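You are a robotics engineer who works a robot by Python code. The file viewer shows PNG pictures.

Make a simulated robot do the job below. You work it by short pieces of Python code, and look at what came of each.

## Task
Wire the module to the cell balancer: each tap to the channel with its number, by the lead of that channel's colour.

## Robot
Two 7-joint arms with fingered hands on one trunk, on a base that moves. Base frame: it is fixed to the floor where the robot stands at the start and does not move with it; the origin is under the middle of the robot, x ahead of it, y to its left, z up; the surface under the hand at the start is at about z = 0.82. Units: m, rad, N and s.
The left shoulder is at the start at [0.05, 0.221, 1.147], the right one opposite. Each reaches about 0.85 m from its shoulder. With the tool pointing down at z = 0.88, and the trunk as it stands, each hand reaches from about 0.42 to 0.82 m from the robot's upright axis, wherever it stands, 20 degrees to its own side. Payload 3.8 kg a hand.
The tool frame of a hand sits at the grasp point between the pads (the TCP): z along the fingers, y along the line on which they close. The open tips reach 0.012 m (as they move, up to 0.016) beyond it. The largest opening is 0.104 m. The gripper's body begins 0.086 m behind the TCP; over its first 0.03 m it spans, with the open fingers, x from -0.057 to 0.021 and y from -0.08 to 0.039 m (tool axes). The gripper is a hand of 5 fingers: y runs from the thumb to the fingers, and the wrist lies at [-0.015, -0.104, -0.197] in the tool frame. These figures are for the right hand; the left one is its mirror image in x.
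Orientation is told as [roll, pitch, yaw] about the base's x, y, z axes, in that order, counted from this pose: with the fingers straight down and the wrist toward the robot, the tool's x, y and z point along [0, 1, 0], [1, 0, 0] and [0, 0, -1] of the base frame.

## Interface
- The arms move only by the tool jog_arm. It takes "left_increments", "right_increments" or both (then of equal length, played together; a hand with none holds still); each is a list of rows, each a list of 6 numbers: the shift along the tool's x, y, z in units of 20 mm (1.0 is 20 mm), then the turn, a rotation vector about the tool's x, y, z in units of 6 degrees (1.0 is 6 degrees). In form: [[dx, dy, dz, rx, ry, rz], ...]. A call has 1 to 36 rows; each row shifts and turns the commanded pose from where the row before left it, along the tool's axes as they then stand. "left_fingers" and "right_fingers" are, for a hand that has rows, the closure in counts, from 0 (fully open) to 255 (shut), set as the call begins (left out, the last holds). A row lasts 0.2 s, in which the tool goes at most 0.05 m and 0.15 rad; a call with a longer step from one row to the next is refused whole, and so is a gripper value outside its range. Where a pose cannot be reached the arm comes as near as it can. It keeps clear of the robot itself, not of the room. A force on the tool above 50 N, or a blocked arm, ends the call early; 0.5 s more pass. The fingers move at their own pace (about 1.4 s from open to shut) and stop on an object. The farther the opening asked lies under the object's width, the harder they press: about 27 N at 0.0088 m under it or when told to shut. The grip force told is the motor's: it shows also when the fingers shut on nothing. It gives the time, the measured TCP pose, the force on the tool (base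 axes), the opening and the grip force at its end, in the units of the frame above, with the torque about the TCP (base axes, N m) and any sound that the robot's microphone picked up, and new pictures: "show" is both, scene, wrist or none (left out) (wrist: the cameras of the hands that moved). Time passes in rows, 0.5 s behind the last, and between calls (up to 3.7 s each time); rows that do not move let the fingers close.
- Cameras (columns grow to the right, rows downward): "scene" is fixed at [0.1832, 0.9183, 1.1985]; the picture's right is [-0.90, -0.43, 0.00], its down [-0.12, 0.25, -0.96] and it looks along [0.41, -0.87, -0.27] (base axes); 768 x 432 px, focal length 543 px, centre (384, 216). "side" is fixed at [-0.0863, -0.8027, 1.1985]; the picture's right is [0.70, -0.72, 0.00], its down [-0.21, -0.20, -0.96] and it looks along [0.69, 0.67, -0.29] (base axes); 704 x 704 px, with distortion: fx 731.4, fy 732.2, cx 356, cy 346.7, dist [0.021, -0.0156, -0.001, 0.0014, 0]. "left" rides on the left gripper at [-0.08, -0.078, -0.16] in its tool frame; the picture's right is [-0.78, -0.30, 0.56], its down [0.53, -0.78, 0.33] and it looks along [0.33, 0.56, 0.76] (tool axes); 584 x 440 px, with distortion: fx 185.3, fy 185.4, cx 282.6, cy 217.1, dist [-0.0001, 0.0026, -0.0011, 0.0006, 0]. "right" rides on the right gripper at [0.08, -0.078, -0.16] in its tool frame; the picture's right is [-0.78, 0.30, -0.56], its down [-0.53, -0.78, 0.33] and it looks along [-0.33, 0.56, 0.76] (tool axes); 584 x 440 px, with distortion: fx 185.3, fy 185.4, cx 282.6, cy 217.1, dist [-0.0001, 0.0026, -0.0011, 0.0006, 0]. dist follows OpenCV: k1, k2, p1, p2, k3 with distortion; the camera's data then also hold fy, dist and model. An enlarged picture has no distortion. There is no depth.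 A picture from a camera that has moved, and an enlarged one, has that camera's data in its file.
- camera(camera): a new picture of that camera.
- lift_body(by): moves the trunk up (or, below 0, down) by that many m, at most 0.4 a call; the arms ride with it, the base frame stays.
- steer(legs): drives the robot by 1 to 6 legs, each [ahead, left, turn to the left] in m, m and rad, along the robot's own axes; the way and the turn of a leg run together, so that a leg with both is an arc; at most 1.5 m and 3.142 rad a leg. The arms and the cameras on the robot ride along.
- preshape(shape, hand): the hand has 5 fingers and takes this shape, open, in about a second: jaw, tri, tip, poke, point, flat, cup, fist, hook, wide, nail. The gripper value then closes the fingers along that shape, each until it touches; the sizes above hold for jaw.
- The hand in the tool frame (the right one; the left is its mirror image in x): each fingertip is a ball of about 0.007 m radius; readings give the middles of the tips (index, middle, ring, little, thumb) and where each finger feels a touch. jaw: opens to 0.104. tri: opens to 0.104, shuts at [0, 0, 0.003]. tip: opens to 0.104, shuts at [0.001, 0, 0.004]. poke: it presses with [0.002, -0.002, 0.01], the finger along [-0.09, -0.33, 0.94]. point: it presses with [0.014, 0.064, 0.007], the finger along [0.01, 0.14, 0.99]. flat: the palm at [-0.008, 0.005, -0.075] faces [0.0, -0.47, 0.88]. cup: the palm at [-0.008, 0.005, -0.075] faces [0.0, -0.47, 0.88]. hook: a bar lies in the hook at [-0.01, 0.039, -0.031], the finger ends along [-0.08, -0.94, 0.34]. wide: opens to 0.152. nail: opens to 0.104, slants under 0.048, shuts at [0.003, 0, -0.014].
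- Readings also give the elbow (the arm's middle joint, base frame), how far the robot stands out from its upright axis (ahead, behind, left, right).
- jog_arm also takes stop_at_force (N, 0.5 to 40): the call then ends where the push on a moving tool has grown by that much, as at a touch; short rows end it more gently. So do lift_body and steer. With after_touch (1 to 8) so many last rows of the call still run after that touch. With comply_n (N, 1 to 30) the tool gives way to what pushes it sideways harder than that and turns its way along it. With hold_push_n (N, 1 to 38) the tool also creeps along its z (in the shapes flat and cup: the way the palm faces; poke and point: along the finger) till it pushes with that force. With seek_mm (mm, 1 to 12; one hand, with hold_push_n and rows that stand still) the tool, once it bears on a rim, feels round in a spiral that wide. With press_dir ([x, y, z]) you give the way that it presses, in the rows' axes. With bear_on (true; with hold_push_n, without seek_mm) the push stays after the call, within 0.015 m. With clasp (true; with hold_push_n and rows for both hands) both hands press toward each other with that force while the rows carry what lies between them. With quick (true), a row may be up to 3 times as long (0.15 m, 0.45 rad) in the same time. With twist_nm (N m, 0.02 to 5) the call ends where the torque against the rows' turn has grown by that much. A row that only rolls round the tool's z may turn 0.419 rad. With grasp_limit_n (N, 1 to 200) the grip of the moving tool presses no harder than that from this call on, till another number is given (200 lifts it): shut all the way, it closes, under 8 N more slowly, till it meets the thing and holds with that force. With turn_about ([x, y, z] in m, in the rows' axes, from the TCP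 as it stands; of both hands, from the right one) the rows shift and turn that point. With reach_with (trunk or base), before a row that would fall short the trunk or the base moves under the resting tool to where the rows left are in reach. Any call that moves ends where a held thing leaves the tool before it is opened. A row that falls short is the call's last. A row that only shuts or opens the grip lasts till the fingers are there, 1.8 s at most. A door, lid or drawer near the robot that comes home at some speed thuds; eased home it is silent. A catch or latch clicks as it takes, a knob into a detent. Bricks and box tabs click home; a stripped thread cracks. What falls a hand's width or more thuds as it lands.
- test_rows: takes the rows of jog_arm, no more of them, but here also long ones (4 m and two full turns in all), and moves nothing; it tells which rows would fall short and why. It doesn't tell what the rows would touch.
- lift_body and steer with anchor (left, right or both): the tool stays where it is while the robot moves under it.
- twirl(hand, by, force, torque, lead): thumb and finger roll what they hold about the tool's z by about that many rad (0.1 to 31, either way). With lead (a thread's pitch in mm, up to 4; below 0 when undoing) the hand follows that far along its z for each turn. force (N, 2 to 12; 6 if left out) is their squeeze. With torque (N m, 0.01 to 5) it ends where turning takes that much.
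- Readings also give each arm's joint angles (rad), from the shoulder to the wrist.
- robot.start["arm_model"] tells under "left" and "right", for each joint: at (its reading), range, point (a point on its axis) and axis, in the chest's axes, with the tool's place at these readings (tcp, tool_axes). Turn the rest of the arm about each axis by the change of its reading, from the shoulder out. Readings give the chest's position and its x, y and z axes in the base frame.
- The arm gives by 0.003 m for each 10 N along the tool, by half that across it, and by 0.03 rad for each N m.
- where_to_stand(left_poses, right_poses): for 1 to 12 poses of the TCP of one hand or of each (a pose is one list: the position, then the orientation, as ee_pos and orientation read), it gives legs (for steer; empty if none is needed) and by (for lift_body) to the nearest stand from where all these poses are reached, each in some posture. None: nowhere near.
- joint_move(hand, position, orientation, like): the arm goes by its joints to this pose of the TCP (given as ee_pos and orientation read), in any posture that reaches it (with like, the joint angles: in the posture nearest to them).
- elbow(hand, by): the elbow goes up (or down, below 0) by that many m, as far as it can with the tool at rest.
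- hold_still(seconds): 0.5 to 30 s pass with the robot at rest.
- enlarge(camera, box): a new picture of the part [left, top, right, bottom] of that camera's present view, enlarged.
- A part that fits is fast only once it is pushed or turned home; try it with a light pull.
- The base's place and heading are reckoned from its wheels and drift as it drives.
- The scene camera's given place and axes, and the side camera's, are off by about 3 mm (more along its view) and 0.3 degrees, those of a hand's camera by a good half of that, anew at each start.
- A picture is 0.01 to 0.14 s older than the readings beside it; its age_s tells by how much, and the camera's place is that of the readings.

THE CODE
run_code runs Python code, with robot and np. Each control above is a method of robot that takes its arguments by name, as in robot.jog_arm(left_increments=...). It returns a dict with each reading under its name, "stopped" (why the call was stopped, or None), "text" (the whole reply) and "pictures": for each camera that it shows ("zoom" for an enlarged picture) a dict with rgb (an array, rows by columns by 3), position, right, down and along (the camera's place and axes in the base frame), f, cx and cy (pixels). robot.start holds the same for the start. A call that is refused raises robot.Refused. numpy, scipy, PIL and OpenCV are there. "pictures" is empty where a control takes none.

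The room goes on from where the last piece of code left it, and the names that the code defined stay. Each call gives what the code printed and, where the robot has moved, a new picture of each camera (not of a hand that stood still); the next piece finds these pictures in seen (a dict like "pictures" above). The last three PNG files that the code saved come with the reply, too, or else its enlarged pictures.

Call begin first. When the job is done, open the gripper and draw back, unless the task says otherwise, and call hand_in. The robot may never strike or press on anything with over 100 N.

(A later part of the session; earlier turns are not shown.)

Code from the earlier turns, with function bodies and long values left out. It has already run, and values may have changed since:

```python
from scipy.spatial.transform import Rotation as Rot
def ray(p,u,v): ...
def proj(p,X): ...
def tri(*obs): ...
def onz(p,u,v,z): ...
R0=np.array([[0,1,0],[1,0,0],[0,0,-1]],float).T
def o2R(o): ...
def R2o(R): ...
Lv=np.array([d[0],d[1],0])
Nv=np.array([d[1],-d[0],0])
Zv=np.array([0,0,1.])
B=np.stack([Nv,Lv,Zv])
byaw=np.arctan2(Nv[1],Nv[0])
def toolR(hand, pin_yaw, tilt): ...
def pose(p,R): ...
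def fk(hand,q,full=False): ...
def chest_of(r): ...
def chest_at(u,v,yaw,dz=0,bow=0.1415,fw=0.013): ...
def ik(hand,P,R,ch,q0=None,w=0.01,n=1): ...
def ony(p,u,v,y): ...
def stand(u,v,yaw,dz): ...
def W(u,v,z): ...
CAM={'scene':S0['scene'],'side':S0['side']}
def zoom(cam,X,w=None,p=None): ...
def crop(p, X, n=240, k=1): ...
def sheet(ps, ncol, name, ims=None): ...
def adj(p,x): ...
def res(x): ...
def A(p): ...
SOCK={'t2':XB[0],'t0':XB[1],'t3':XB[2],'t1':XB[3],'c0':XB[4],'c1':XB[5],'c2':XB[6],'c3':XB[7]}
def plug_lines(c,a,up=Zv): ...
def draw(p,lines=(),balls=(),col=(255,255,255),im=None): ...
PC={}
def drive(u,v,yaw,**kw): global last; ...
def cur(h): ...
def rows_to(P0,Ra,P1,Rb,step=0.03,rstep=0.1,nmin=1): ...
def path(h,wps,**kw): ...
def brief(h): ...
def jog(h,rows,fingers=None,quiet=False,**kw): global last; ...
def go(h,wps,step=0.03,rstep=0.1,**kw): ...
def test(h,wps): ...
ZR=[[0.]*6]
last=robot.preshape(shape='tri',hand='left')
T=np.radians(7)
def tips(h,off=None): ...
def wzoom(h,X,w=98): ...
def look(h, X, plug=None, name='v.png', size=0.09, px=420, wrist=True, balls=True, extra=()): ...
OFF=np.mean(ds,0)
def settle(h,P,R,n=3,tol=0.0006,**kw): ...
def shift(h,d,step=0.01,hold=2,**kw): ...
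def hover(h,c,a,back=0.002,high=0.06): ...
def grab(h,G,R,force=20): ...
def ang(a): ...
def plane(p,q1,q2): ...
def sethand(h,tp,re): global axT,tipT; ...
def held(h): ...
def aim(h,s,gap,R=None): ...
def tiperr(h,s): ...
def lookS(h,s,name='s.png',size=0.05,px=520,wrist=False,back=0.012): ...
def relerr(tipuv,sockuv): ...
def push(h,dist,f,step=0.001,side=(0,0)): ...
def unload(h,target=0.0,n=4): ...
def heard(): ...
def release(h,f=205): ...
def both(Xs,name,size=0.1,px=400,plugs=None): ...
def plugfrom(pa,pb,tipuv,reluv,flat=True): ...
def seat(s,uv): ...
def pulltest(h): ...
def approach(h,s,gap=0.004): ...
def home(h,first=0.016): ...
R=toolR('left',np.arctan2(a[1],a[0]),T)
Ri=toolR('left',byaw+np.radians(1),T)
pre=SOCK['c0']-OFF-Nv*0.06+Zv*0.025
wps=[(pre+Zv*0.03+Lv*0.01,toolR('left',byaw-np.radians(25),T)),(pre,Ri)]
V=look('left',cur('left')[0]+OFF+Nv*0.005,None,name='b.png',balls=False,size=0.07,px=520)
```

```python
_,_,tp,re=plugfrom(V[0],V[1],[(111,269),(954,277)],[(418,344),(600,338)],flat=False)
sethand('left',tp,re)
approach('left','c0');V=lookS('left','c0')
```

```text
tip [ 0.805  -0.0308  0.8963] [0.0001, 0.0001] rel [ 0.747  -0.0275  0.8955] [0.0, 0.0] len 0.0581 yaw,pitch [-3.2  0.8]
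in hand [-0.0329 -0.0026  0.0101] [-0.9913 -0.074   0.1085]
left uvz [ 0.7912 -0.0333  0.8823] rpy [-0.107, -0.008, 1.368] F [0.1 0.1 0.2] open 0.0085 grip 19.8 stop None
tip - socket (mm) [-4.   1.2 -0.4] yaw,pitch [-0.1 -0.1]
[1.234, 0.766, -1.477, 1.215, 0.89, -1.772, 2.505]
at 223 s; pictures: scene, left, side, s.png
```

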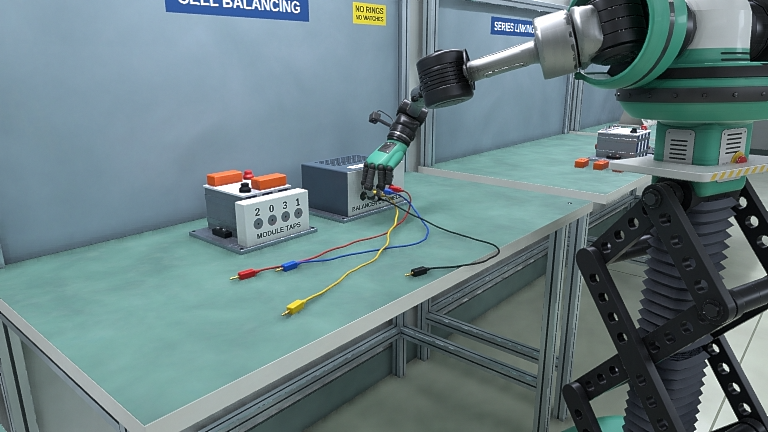

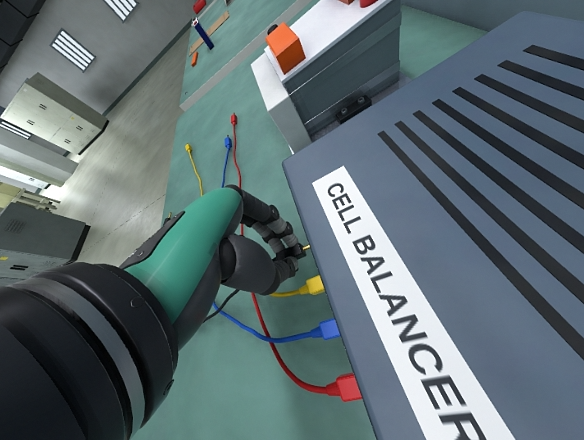

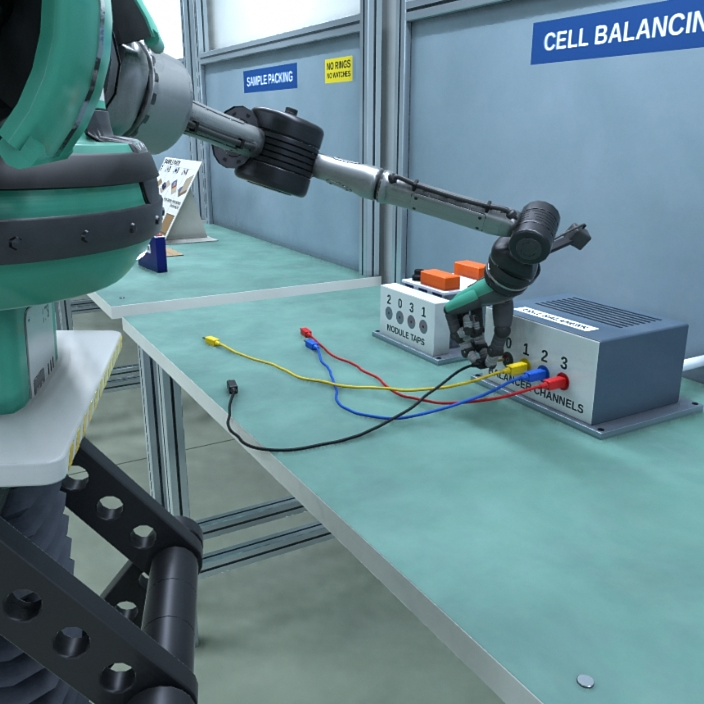

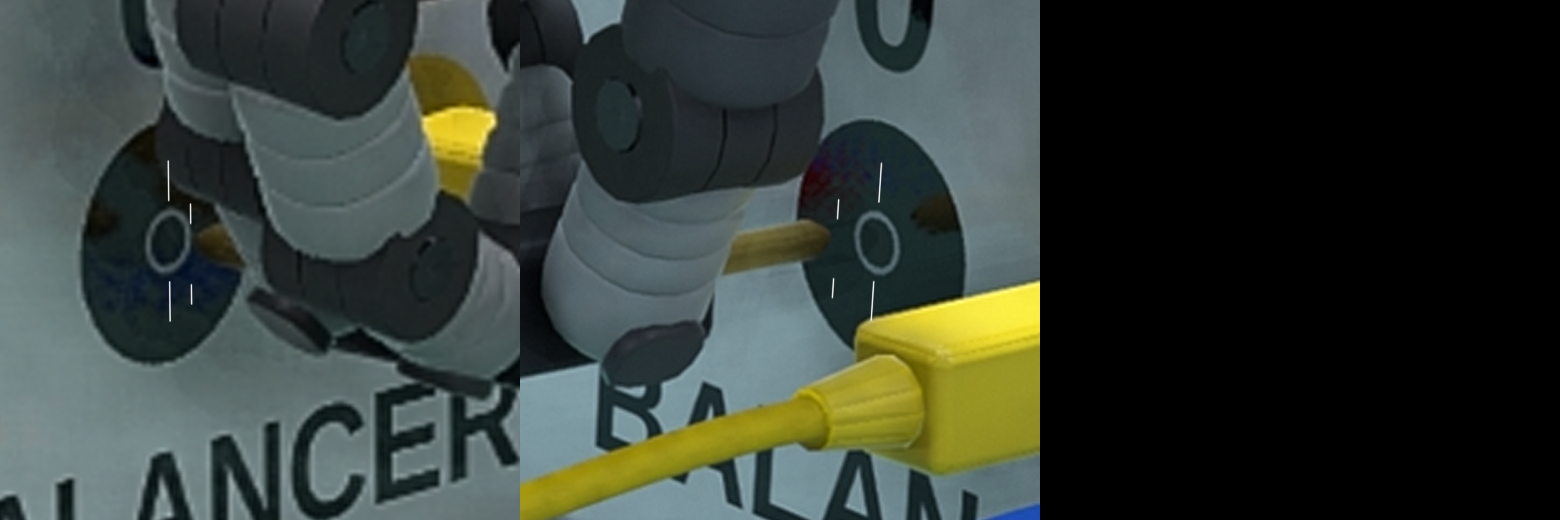

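```python
e=relerr([(197,240),(829,238)],[(168,241),(877,242)])
Pst,_=cur('left')
shift('left',(-Lv*e[1]-Zv*e[2])*0.8,hold=2)
push('left',-e[0]+0.005,4)
V=lookS('left','c0')
```

```text
seen tip - socket (mm) [-5.   1.2  1. ] [0.0001, 0.0001] [0.0, 0.0]
left uvz [ 0.7916 -0.035   0.8814] rpy [-0.107, -0.008, 1.368] F [ 0.2  0.2 -0.1] open 0.0085 grip 19.8 stop None
left uvz [ 0.8004 -0.0354  0.8812] rpy [-0.107, -0.008, 1.368] F [-0.5  0.3  1. ] open 0.0086 grip 19.9 stop None
moved (mm) [ 9.1 -2.1 -1.1] []
at 226 s; pictures: scene, left, side, s.png
```

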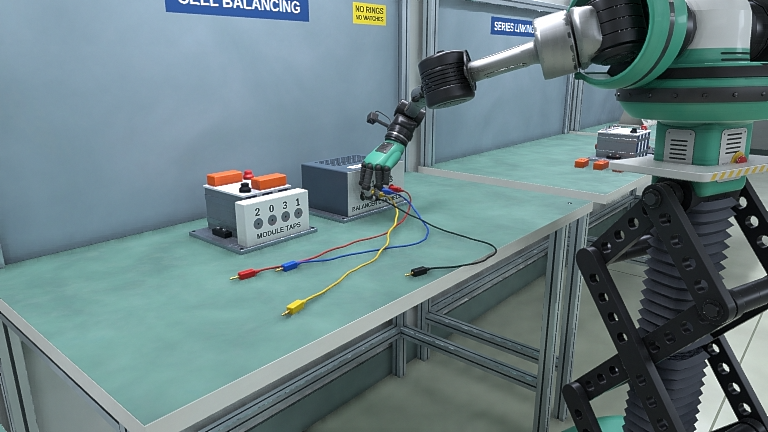

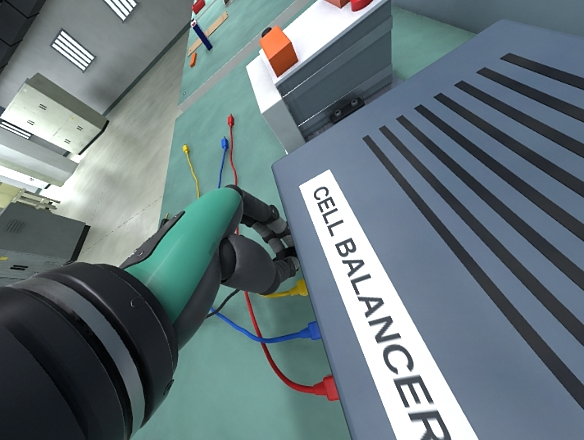

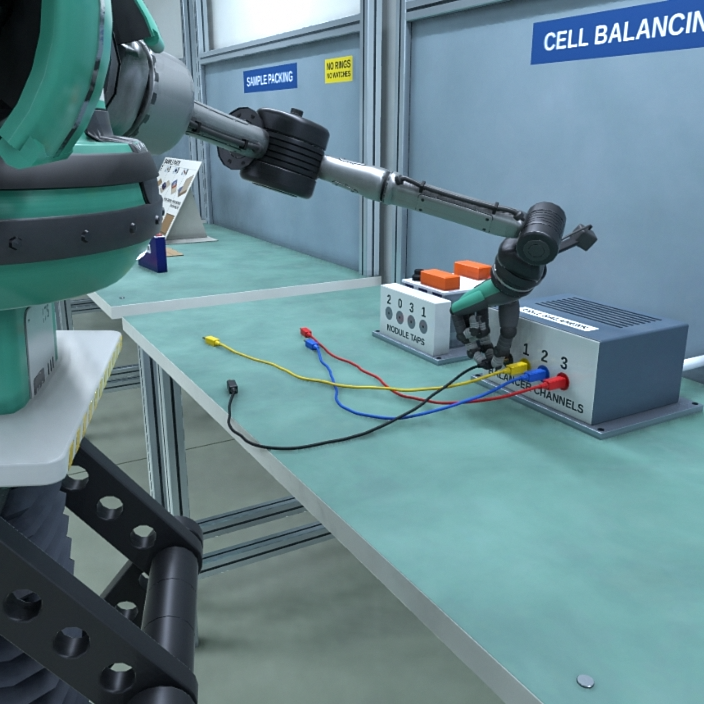

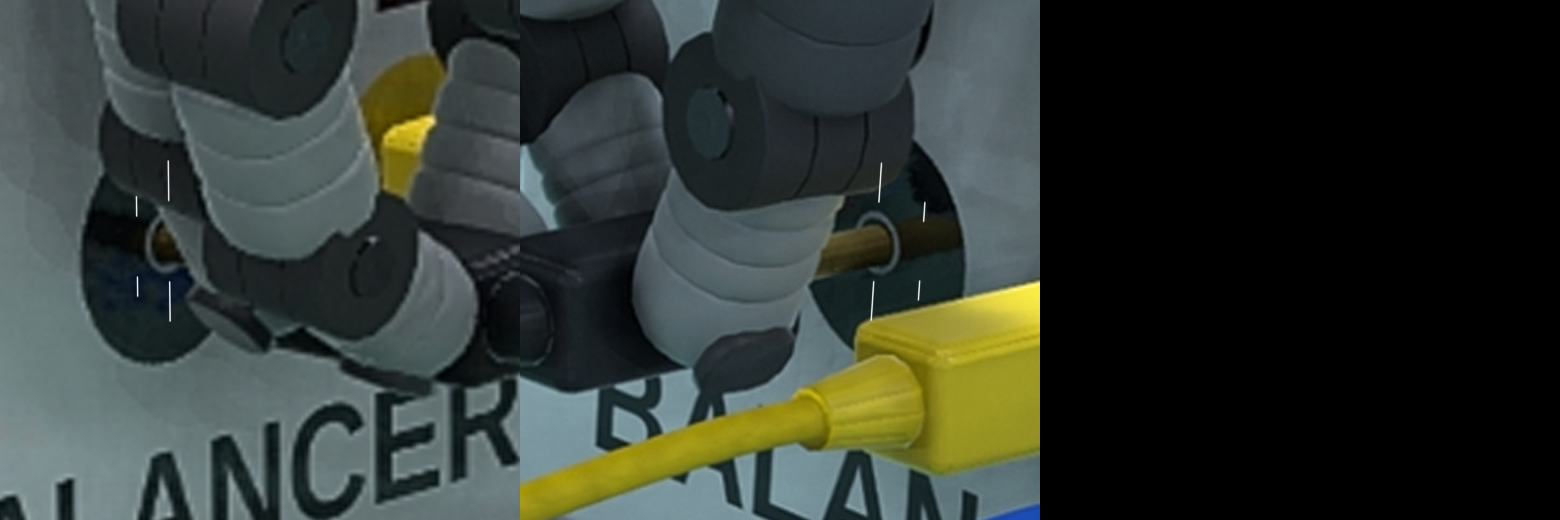

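```python
ok=home('left')
V=lookS('left','c0',size=0.07,back=0.02)
if ok:
    pulltest('left');release('left',f=208)
    V2=both([SOCK['c0']-Nv*0.02,SOCK['c2']-Nv*0.02],'v.png',size=0.09,plugs=[(SOCK['c0']-Nv*0.015,Nv),None])
```

```text
left uvz [ 0.8149 -0.0355  0.8821] rpy [-0.103, -0.01, 1.371] F [-8.8  1.6  0.6] open 0.0089 grip 19.7 stop None
moved (mm) [23.7 -2.2 -0.2] ['heard: snap']
left uvz [ 0.815  -0.0356  0.8823] rpy [-0.103, -0.01, 1.371] F [-7.7  1.6  0.7] open 0.0088 grip 20.3 stop None
snap [] [[-0.0085, 0.0053, 0.0043], [0.0079, 0.0068, 0.0033], None, None, [0.0008, -0.0064, 0.0021]]
left uvz [ 0.8124 -0.0354  0.8807] rpy [-0.109, -0.006, 1.366] F [4.1 0.2 0.9] open 0.009 grip 19.9 stop None
pull []
[]
left uvz [ 0.8145 -0.0354  0.881 ] rpy [-0.105, -0.009, 1.368] F [-4.   0.1  0.7] open 0.0087 grip 19.7 stop None
left uvz [ 0.8143 -0.0354  0.8807] rpy [-0.106, -0.007, 1.368] F [-0.4 -0.2  0.2] open 0.0208 grip 0.0 stop None
[]
left uvz [ 0.7986 -0.0353  0.9251] rpy [-0.106, -0.007, 1.368] F [-0.5  0.5  0.4] open 0.0208 grip 0.1 stop None
[]
left uvz [ 0.7595 -0.0356  0.9653] rpy [-0.109, -0.006, 1.368] F [-0.3 -0.8 -1.3] open 0.0208 grip 0.0 stop None
at 245 s; pictures: scene, left, side, s.png, v.png
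```

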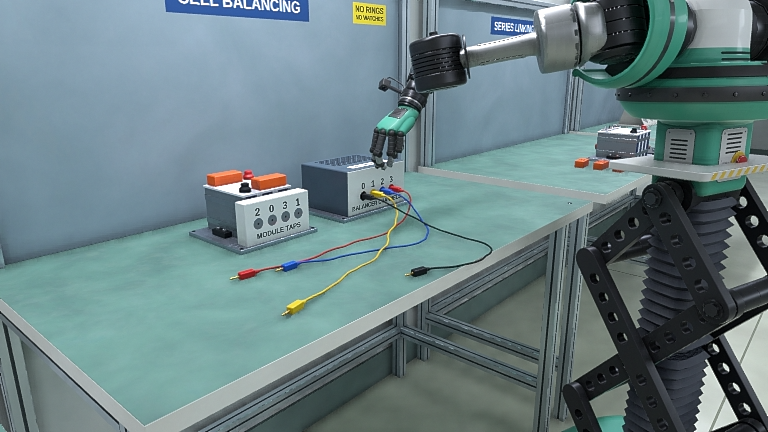

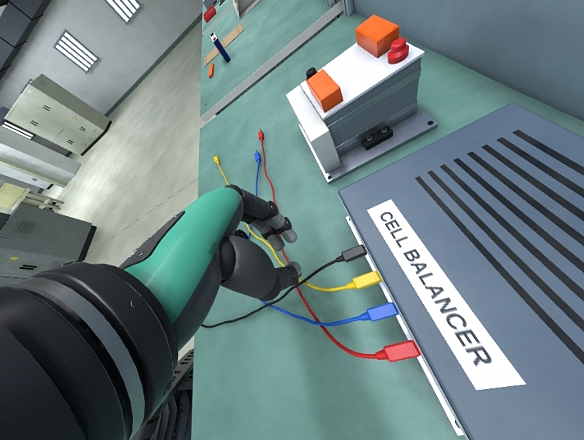

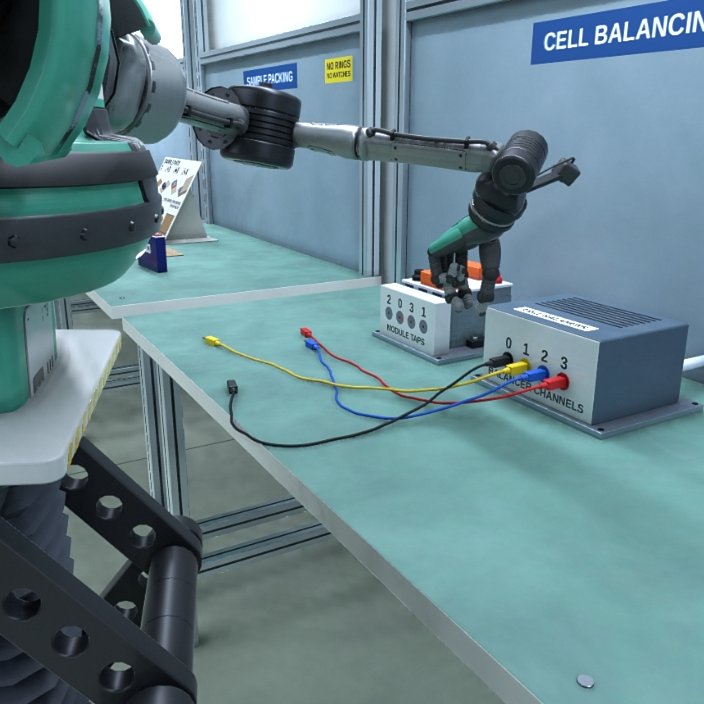

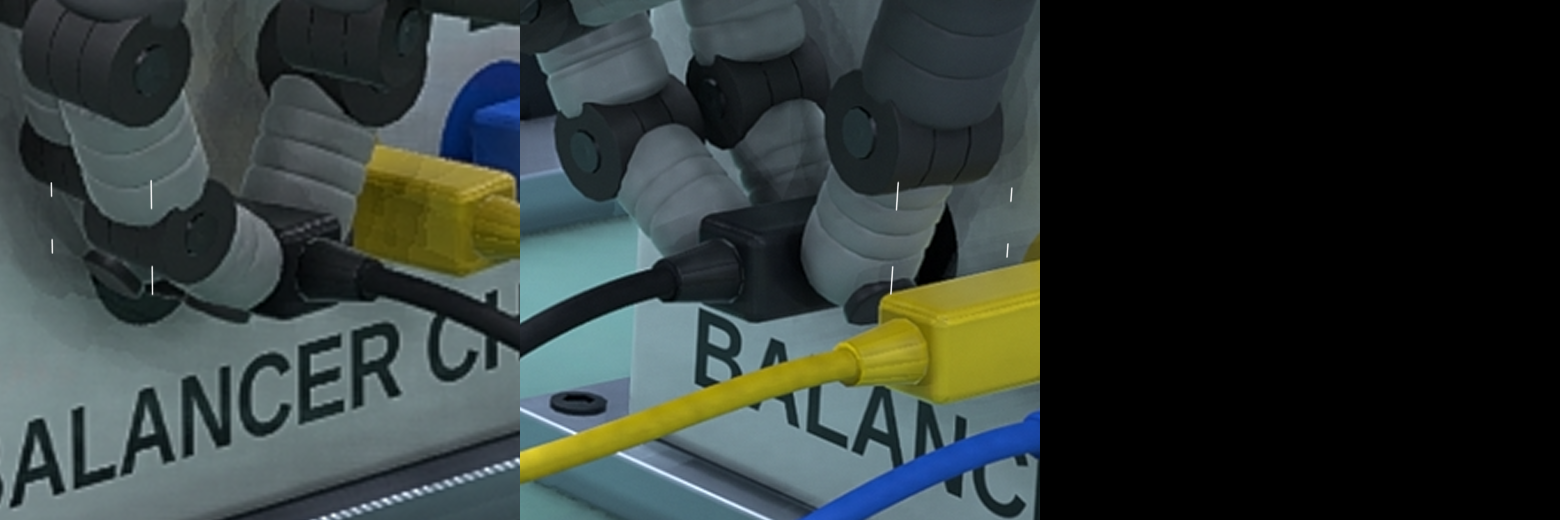

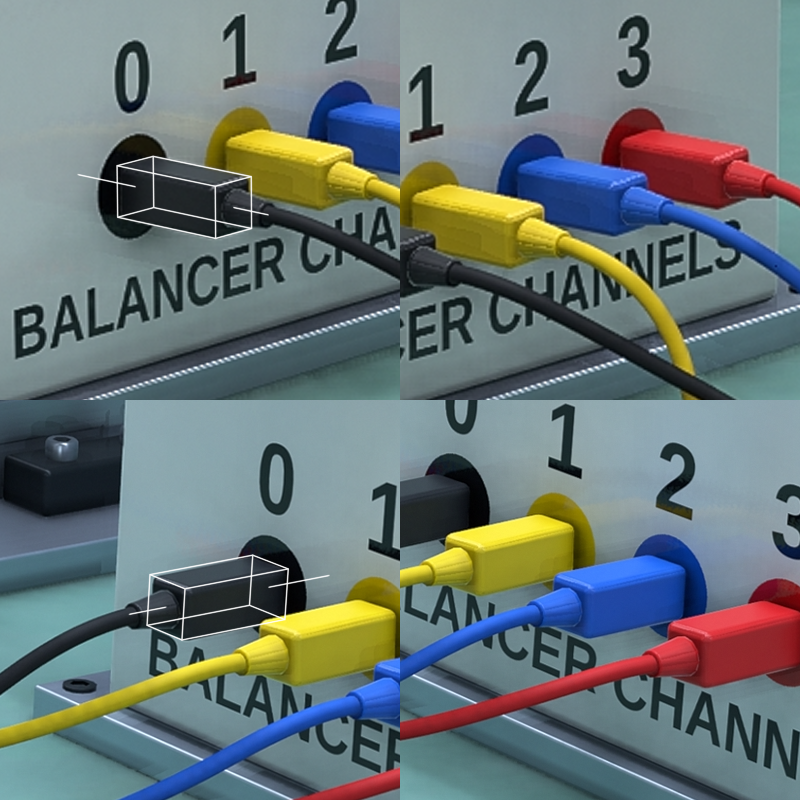

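```python
def robo(x,y,z,yaw=0):
    bx,by,h=last['robot x, y, heading'];Rb=Rot.from_euler('z',h).as_matrix()
    return np.array([bx,by,0])+Rb@np.array([x,y,z]),Rb@Rot.from_euler('z',yaw).as_matrix()@R0
Pp,Rpk=robo(0.47,0.22,1.22)
wps=[(cur('left')[0]-Nv*0.08+Zv*0.08,toolR('left',byaw-np.radians(60),T)),(Pp,Rpk)]
test('left',wps);go('left',wps,step=0.025)
print(last['left_elbow'],last['left_joint angles'])
fixed={c_:A(robot.camera(camera=c_)['pictures'][c_]) for c_ in CAM}
pl2={'redL':((245,274),(306,331)),'blueL':((290,266),(311,344)),'yelL':((295,307),(212,341)),'blkL':((418,271),(232,387))}
Q={k:tri((fixed['scene'],*a_),(fixed['side'],*b_))[0] for k,(a_,b_) in pl2.items()}
for k in Q:print(k,B@Q[k])
V=both(list(Q.values()),'v.png',size=0.09,px=380)
```

```text
every row is in reach
left fingertips at the last pose, as now bent (base frame): [[0.61, -0.377, 1.216], [0.621, -0.362, 1.217], [0.611, -0.336, 1.275], [0.617, -0.326, 1.282], [0.588, -0.35, 1.218]]
left uvz [ 0.6767 -0.1855  1.2196] rpy [0.003, -0.003, -0.622] F [-0.8 -0.3  0.2] open 0.0208 grip 0.0 stop None
[0.5115, 0.0074, 1.2831] [1.735, 1.1, -1.194, 2.037, 1.312, -1.587, 0.89]
redL [0.7189 0.4058 0.8296]
blueL [0.6895 0.3257 0.829 ]
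yelL [0.5445 0.4351 0.8281]
blkL [0.49   0.1884 0.8278]
at 250 s; pictures: scene, left, side, v.png
```

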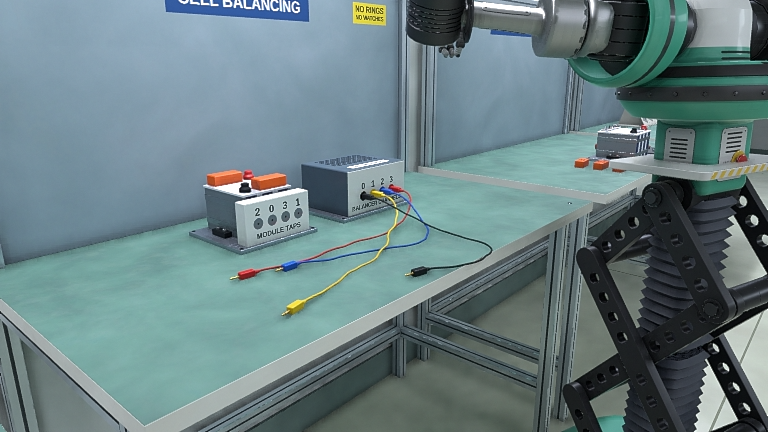

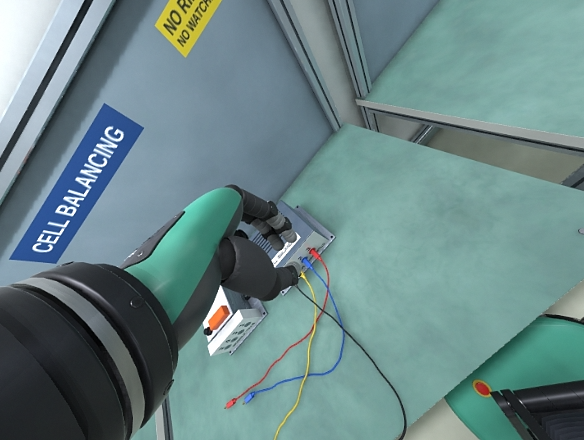

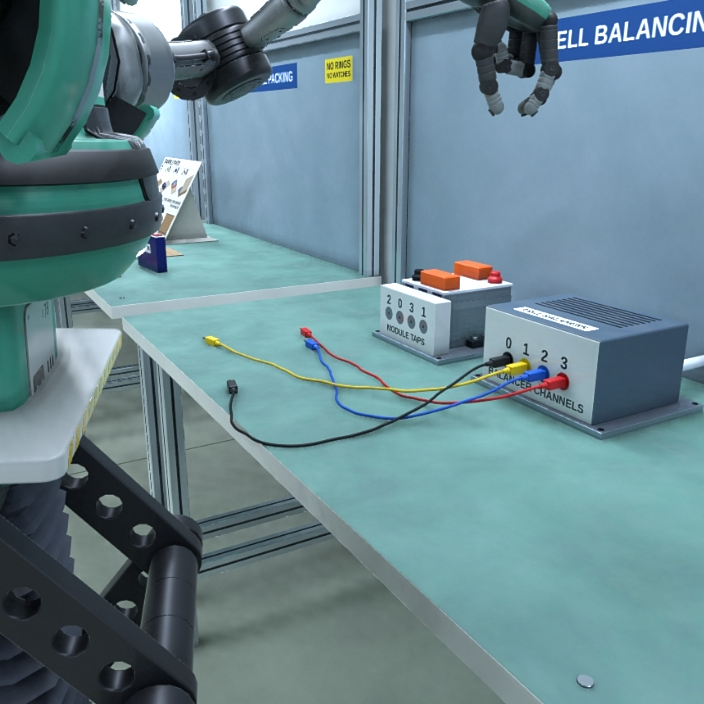

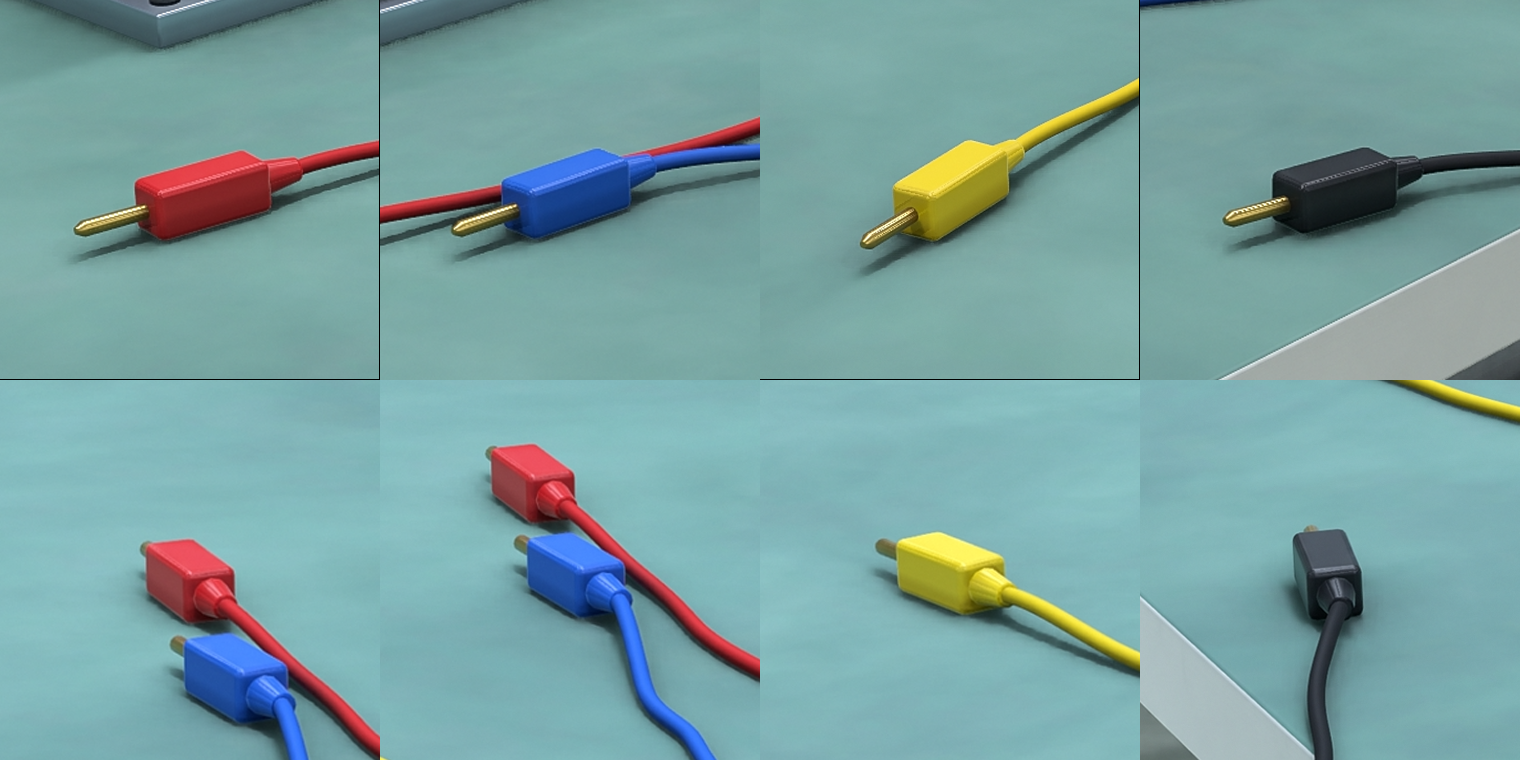

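```python
PC['redL']=plugfrom(V[0],V[4],[(75,231),(143,547)],[(298,167),(226,605)])[:2]
PC['blueL']=plugfrom(V[1],V[5],[(453,231),(517,541)],[(650,165),(620,601)])[:2]
PC['yelL']=plugfrom(V[2],V[6],[(862,245),(878,545)],[(1019,149),(1008,595)])[:2]
PC['blkL']=plugfrom(V[3],V[7],[(1224,219),(1309,530)],[(1419,166),(1339,606)])[:2]
qR=[1.25,0.7,-1.45,1.2,0.9,-1.77,2.5]
for st in [(0.16,0.38,0.35,0.1),(0.16,0.36,0.3,0.1)]:
    print(st);ch=stand(*st)
    for k in('redL','blueL','yelL','blkL'):
        c,a=PC[k];print(' ',k,*ik('right',c+Zv*0.04,toolR('right',np.arctan2(a[1],a[0]),T),ch,q0=qR,n=2))
    for k in('t1','t2'):print(' ',k,*ik('right',SOCK[k]-Nv*0.016,toolR('right',byaw,T),ch,q0=qR))
```

```text
tip [0.7212 0.436  0.828 ] [0.0001, 0.0001] rel [0.7145 0.3781 0.8284] [0.0001, 0.0001] len 0.0583 yaw,pitch [83.5 -0.4]
tip [0.6916 0.3586 0.8278] [0.0002, 0.0002] rel [0.69   0.3007 0.828 ] [0.0001, 0.0001] len 0.058 yaw,pitch [88.3 -0.2]
tip [0.5377 0.4669 0.8276] [0.0003, 0.0003] rel [0.5496 0.4093 0.828 ] [0.0001, 0.0001] len 0.0589 yaw,pitch [101.7  -0.4]
tip [0.4967 0.2197 0.8278] [0.0006, 0.0006] rel [0.4826 0.1631 0.8283] [0.0, 0.0] len 0.0583 yaw,pitch [76.  -0.5]
(0.16, 0.38, 0.35, 0.1)
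  redL [ 0.9658  0.7811 -1.3184  1.7635  0.4319 -1.2787  1.6017] 0.0 0.73 [0.4993 0.0712 1.1184]
  blueL [ 0.8044  1.0667 -1.2171  1.9839  0.4314 -1.1446  1.5185] 0.0 0.53 [ 0.4585 -0.0043  1.1376]
  yelL [ 0.1342  0.5535 -0.7475  2.2234 -0.0367 -1.4453  1.0904] 0.0 0.29 [0.3498 0.0687 0.9946]
  blkL [ 1.5776  1.6695 -2.5656  2.5133 -0.0972 -1.1232  2.1044] 0.0279 0.0 [ 0.3491 -0.0973  1.2266]
  t1 [ 1.2653  0.7461 -1.5379  1.1414  0.8885 -1.6709  2.4295] 0.0 0.34 [0.5293 0.0915 1.1705]
  t2 [ 1.323   0.4363 -1.6099  0.9021  0.9579 -1.707   2.4906] 0.0 0.3 [0.5436 0.1818 1.1689]
(0.16, 0.36, 0.3, 0.1)
  redL [ 0.5301  0.3962 -0.7074  1.6738  0.0792 -1.3987  1.1516] 0.0 0.61 [0.4215 0.11   1.0159]
  blueL [ 0.8213  0.9268 -1.2057  1.9176  0.4154 -1.1931  1.4672] 0.0 0.6 [ 0.4548 -0.0073  1.1169]
  yelL [ 0.1719  0.418  -0.779   2.1434 -0.0816 -1.4584  1.0143] 0.0 0.37 [0.3337 0.078  0.9802]
  blkL [ 1.5705  1.4197 -2.5081  2.5133  0.0126 -1.264   2.2013] 0.0221 0.0 [ 0.3936 -0.0985  1.2241]
  t1 [ 1.2865  0.6024 -1.5528  1.034   0.8848 -1.6732  2.4136] 0.0 0.33 [0.526  0.0941 1.1673]
  t2 [ 1.299   0.2537 -1.5333  0.7081  0.871  -1.7031  2.4188] 0.0 0.3 [0.5284 0.1957 1.1606]
at 250 s; pictures: none, as the robot has not moved
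```

```python
drive(0.16,0.37,0.33)
print(last['text'])
```

```text
stand [0.1743 0.376  0.    ] 0.321 None
clock: 255.0
left_ee_pos: [0.7228, 0.5529, 1.221]
left_orientation: [0.002, -0.001, 0.049]
left_wrist_force: [0.7, -1.1, -0.7]
left_torque: [0.02, 0.01, -0.01]
left_opening: 0.0208
left_grip_force: 0.0
left_shape: tri
left_fingertips: [[-0.0088, 0.0157, 0.0038], [0.0089, 0.017, 0.0023], [0.0256, -0.0071, -0.0546], [0.0363, -0.0084, -0.0631], [-0.0005, -0.0166, 0.0021]]
left_joint angles: [1.733, 1.101, -1.194, 2.039, 1.314, -1.587, 0.894]
left_elbow: [0.4245, 0.7937, 1.2801]
right_ee_pos: [0.675, 0.0456, 1.2095]
right_orientation: [0.004, -0.004, 0.045]
right_wrist_force: [0.1, 0.6, 0.2]
right_torque: [0.05, 0.0, 0.0]
right_opening: 0.0165
right_grip_force: 0.0
right_shape: tri
right_fingertips: [[0.0092, 0.0153, 0.0033], [-0.0086, 0.0161, 0.0039], [-0.0248, -0.0068, -0.0567], [-0.0372, -0.0077, -0.0631], [-0.0001, -0.0159, 0.003]]
right_joint angles: [0.244, 1.873, 0.234, 2.262, 1.639, -1.218, 0.784]
right_elbow: [0.3238, -0.1805, 1.3498]
trunk travel left (down, up): [-0.326, 0.131]
robot x, y, heading: [0.2701, 0.3144, 0.045]
stands out: [0.522, 0.374, 0.54, 0.576]
chest position: [0.2492, 0.3136, 1.2539]
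chest axes: [[0.9979, 0.0447, -0.0463], [-0.0447, 0.999, 0.0014], [0.0463, 0.0007, 0.9989]]
at 255 s; pictures: scene, right, left, side
```

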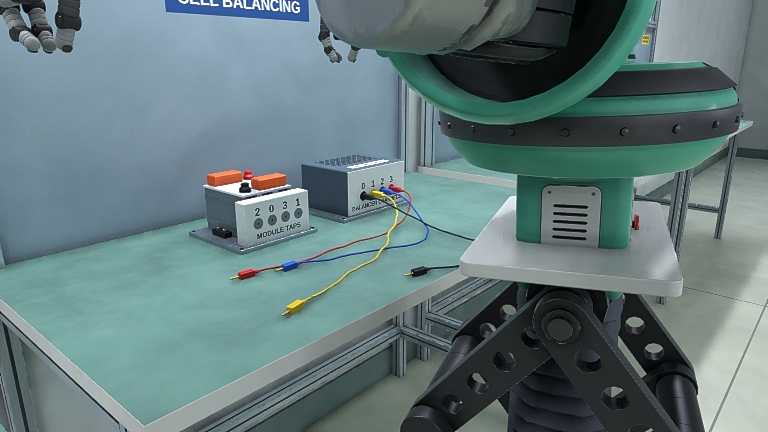

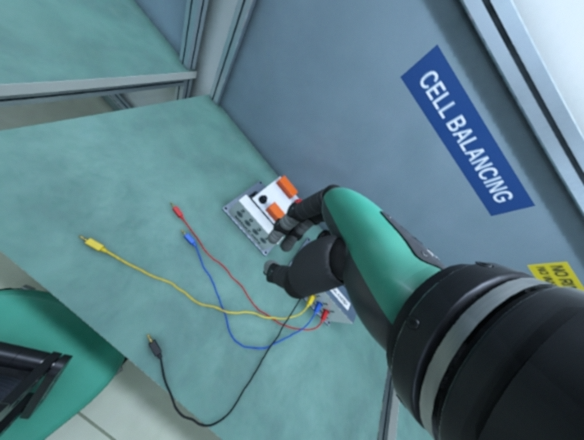

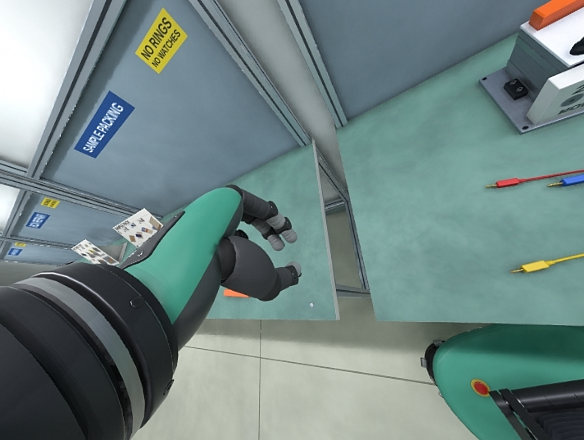

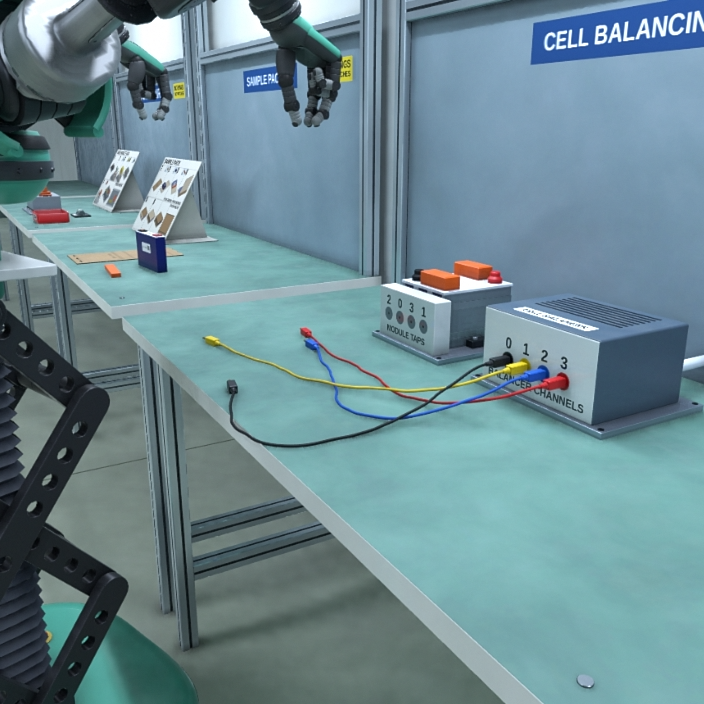

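```python
c,a=PC['yelL'];R=toolR('right',np.arctan2(a[1],a[0]),T);G=c-a*0.003-OFF
wps=[(W(0.62,0.3,1.0),R),(G+Zv*0.05,R)]
test('right',wps)
go('right',wps,step=0.025,fingers=203);jog('right',ZR*3)
print(last['right_joint angles'],last['right_elbow'])
V=look('right',c+Zv*0.03,(c,a),size=0.11,px=500)
```

```text
right hand would fall short: row 9 (row 9: joint 1, 2 at its end (1 is at the shoulder); short by 0.042 m and 0.0 rad; another posture of the arm reaches the last pose; with reach_with the robot looks for a place from which the rows are in reach)
right fingertips at the last pose, as now bent (base frame): [[0.656, 0.272, 0.874], [0.654, 0.255, 0.872], [0.631, 0.233, 0.93], [0.629, 0.221, 0.934], [0.624, 0.266, 0.874]]
right uvz [0.5586 0.4014 0.9032] rpy [0.12, 0.0, -0.072] F [-0.1 -0.2 -0.6] open 0.0215 grip 0.0 stop None
right uvz [0.5589 0.4013 0.9032] rpy [0.118, 0.002, -0.072] F [-0.3  0.1 -0.1] open 0.0215 grip 0.0 stop None
[-1.152, 2.555, 0.656, 2.32, 0.538, -1.065, 2.3] [0.5532, -0.0408, 1.3169]
at 259 s; pictures: scene, right, side, v.png
```

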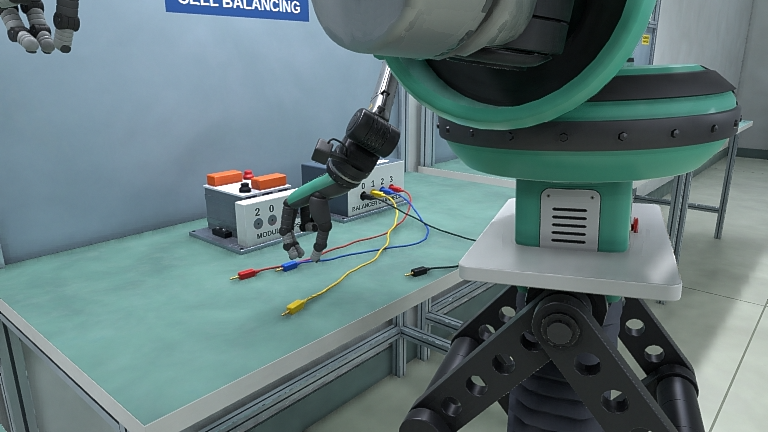

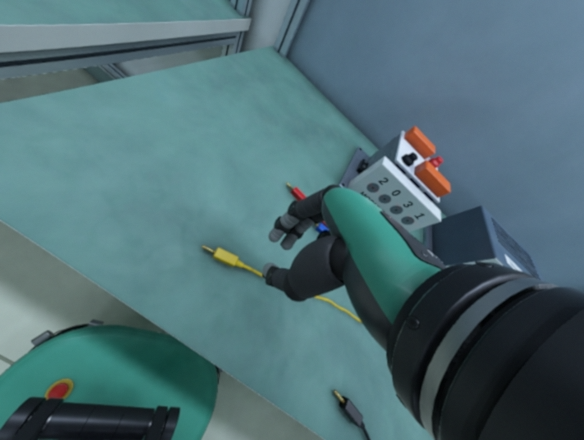

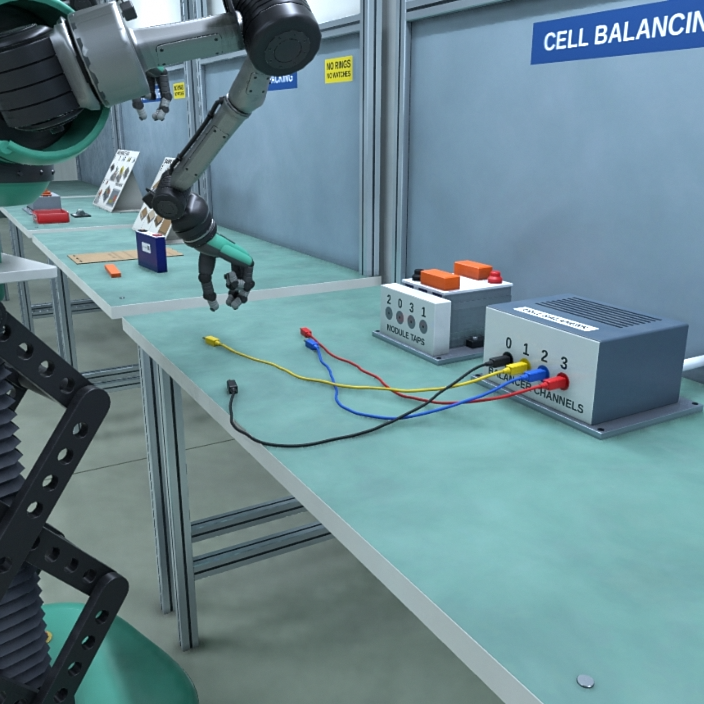

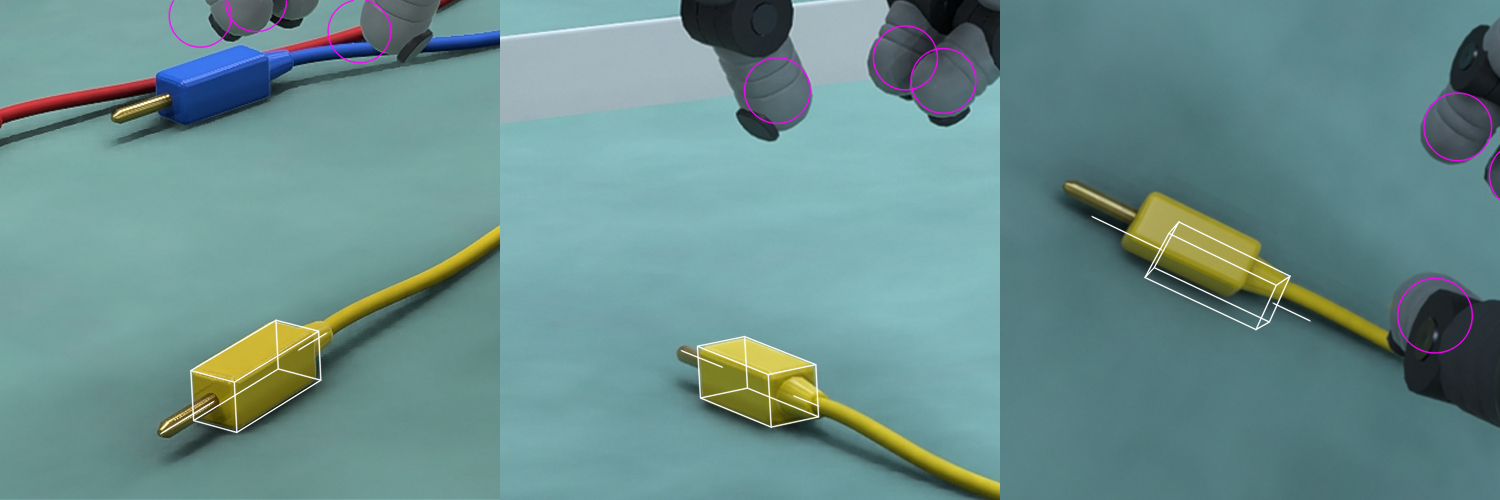

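```python
shift('right',Zv*0.1+Nv*0.05-Lv*0.05,step=0.02)
last=robot.elbow(hand='right',by=-0.17);brief('right')
print(last['right_joint angles'],last['right_elbow'])
test('right',[(G+Zv*0.05,R),(G+Zv*0.006,R)])
```

```text
right uvz [0.6097 0.3512 1.0038] rpy [0.12, 0.002, -0.072] F [ 0.  -0.5 -0. ] open 0.0215 grip 0.1 stop None
right uvz [0.61   0.3513 1.0039] rpy [0.118, 0.0, -0.072] F [ 1.3 -0.2  0.8] open 0.0215 grip 0.0 stop None
[-1.087, 2.019, 0.951, 2.4, 0.848, -1.112, 1.637] [0.4554, -0.152, 1.2903]
right hand would fall short: row 4, 5 (row 4: joint 1, 2 at its end (1 is at the shoulder); short by 0.034 m and 0.0 rad; another posture of the arm reaches the last pose; with reach_with the robot looks for a place from which the rows are in reach)
right fingertips at the last pose, as now bent (base frame): [[0.657, 0.271, 0.83], [0.655, 0.253, 0.828], [0.629, 0.231, 0.886], [0.628, 0.219, 0.89], [0.62, 0.264, 0.83]]
at 263 s; pictures: scene, right, side
```

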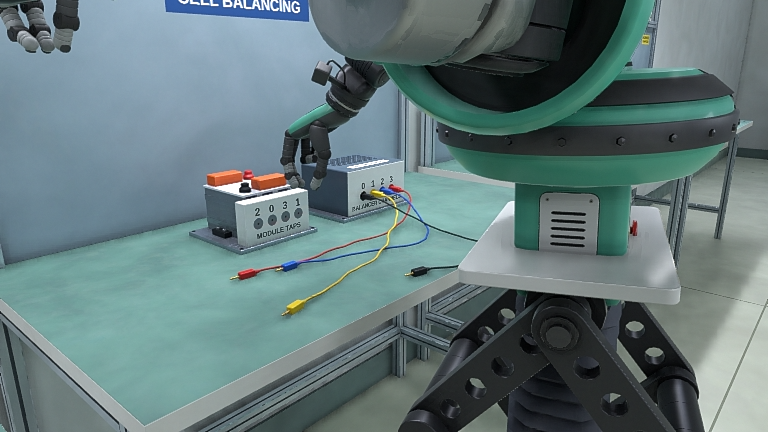

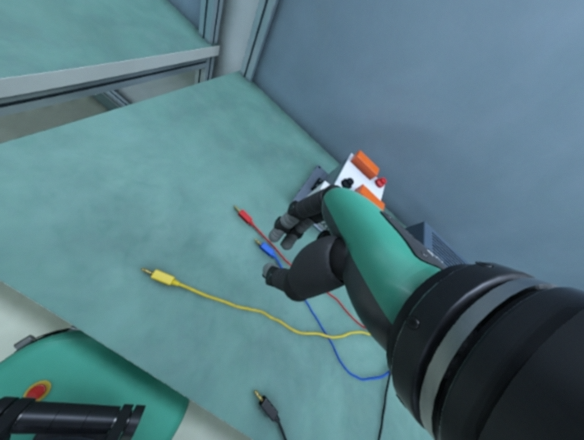

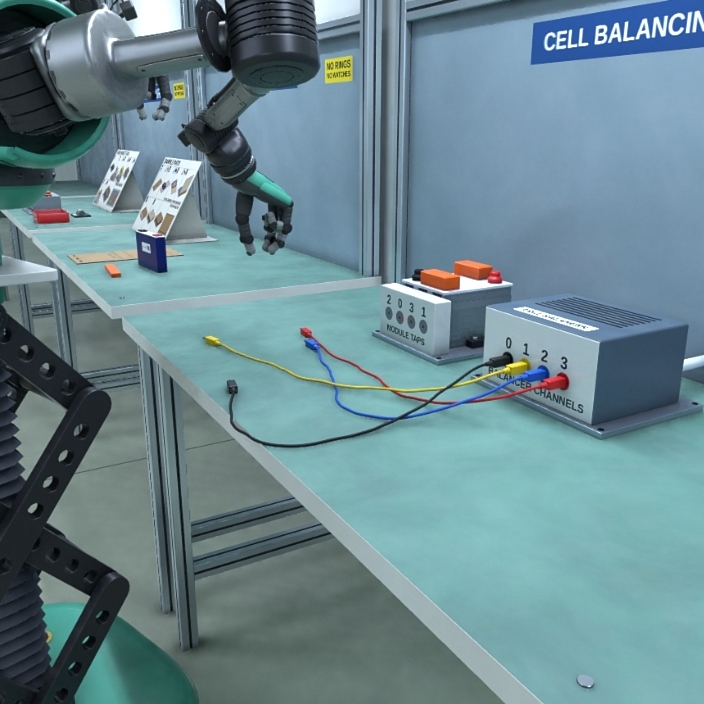

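```python
shift('right',Zv*0.08+Nv*0.04-Lv*0.05,step=0.02)
ch=chest_of(last);Pt=W(0.66,0.3,1.08)
q1=ik('right',Pt,R,ch,q0=[1.0,0.9,-1.2,2.0,0.6,-1.4,1.4]);print(q1)
q0=np.array(last['right_joint angles'])
for s_ in np.linspace(0,1,9):
    p,r_,pts=fk('right',q0+(q1[0]-q0)*s_,True);print(B@(ch[1]@p+ch[0]),B@(ch[1]@pts[3]+ch[0]),B@(ch[1]@pts[5]+ch[0]))
print(B@np.array(last['left_ee_pos']),B@np.array(last['left_elbow']))
```

```text
right uvz [0.6497 0.3005 1.0842] rpy [0.118, 0.002, -0.072] F [-0.1 -0.2  0.3] open 0.0215 grip 0.1 stop None
(array([ 1.3469,  1.34  , -1.2102,  2.2985,  1.0654, -1.2814,  1.1538]), 0.0, 0.21, array([ 0.4405, -0.0616,  1.2366]))
[0.6508 0.2996 1.0836] [ 0.4306 -0.061   1.3139] [0.5565 0.2411 1.2778]
[0.6646 0.2612 1.0879] [ 0.409  -0.0759  1.3099] [0.5623 0.2141 1.2812]
[0.6714 0.2343 1.0887] [ 0.3926 -0.0872  1.2977] [0.5656 0.1925 1.2812]
[0.6734 0.2214 1.086 ] [ 0.3834 -0.094   1.2804] [0.5675 0.179  1.2784]
[0.6729 0.2224 1.0817] [ 0.3825 -0.0957  1.2614] [0.569  0.1753 1.2741]
[0.6708 0.2353 1.0779] [ 0.3896 -0.0926  1.2446] [0.5702 0.1816 1.2703]
[0.6676 0.2559 1.0762] [ 0.4034 -0.0851  1.2333] [0.5705 0.1964 1.2687]
[0.6637 0.2793 1.0771] [ 0.4214 -0.0743  1.2301] [0.5692 0.2172 1.2701]
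[0.66 0.3  1.08] [ 0.4405 -0.0616  1.2366] [0.5657 0.2406 1.2739]
[0.5468 0.7305 1.2186] [0.1892 0.8772 1.2855]
at 264 s; pictures: scene, right, side
```

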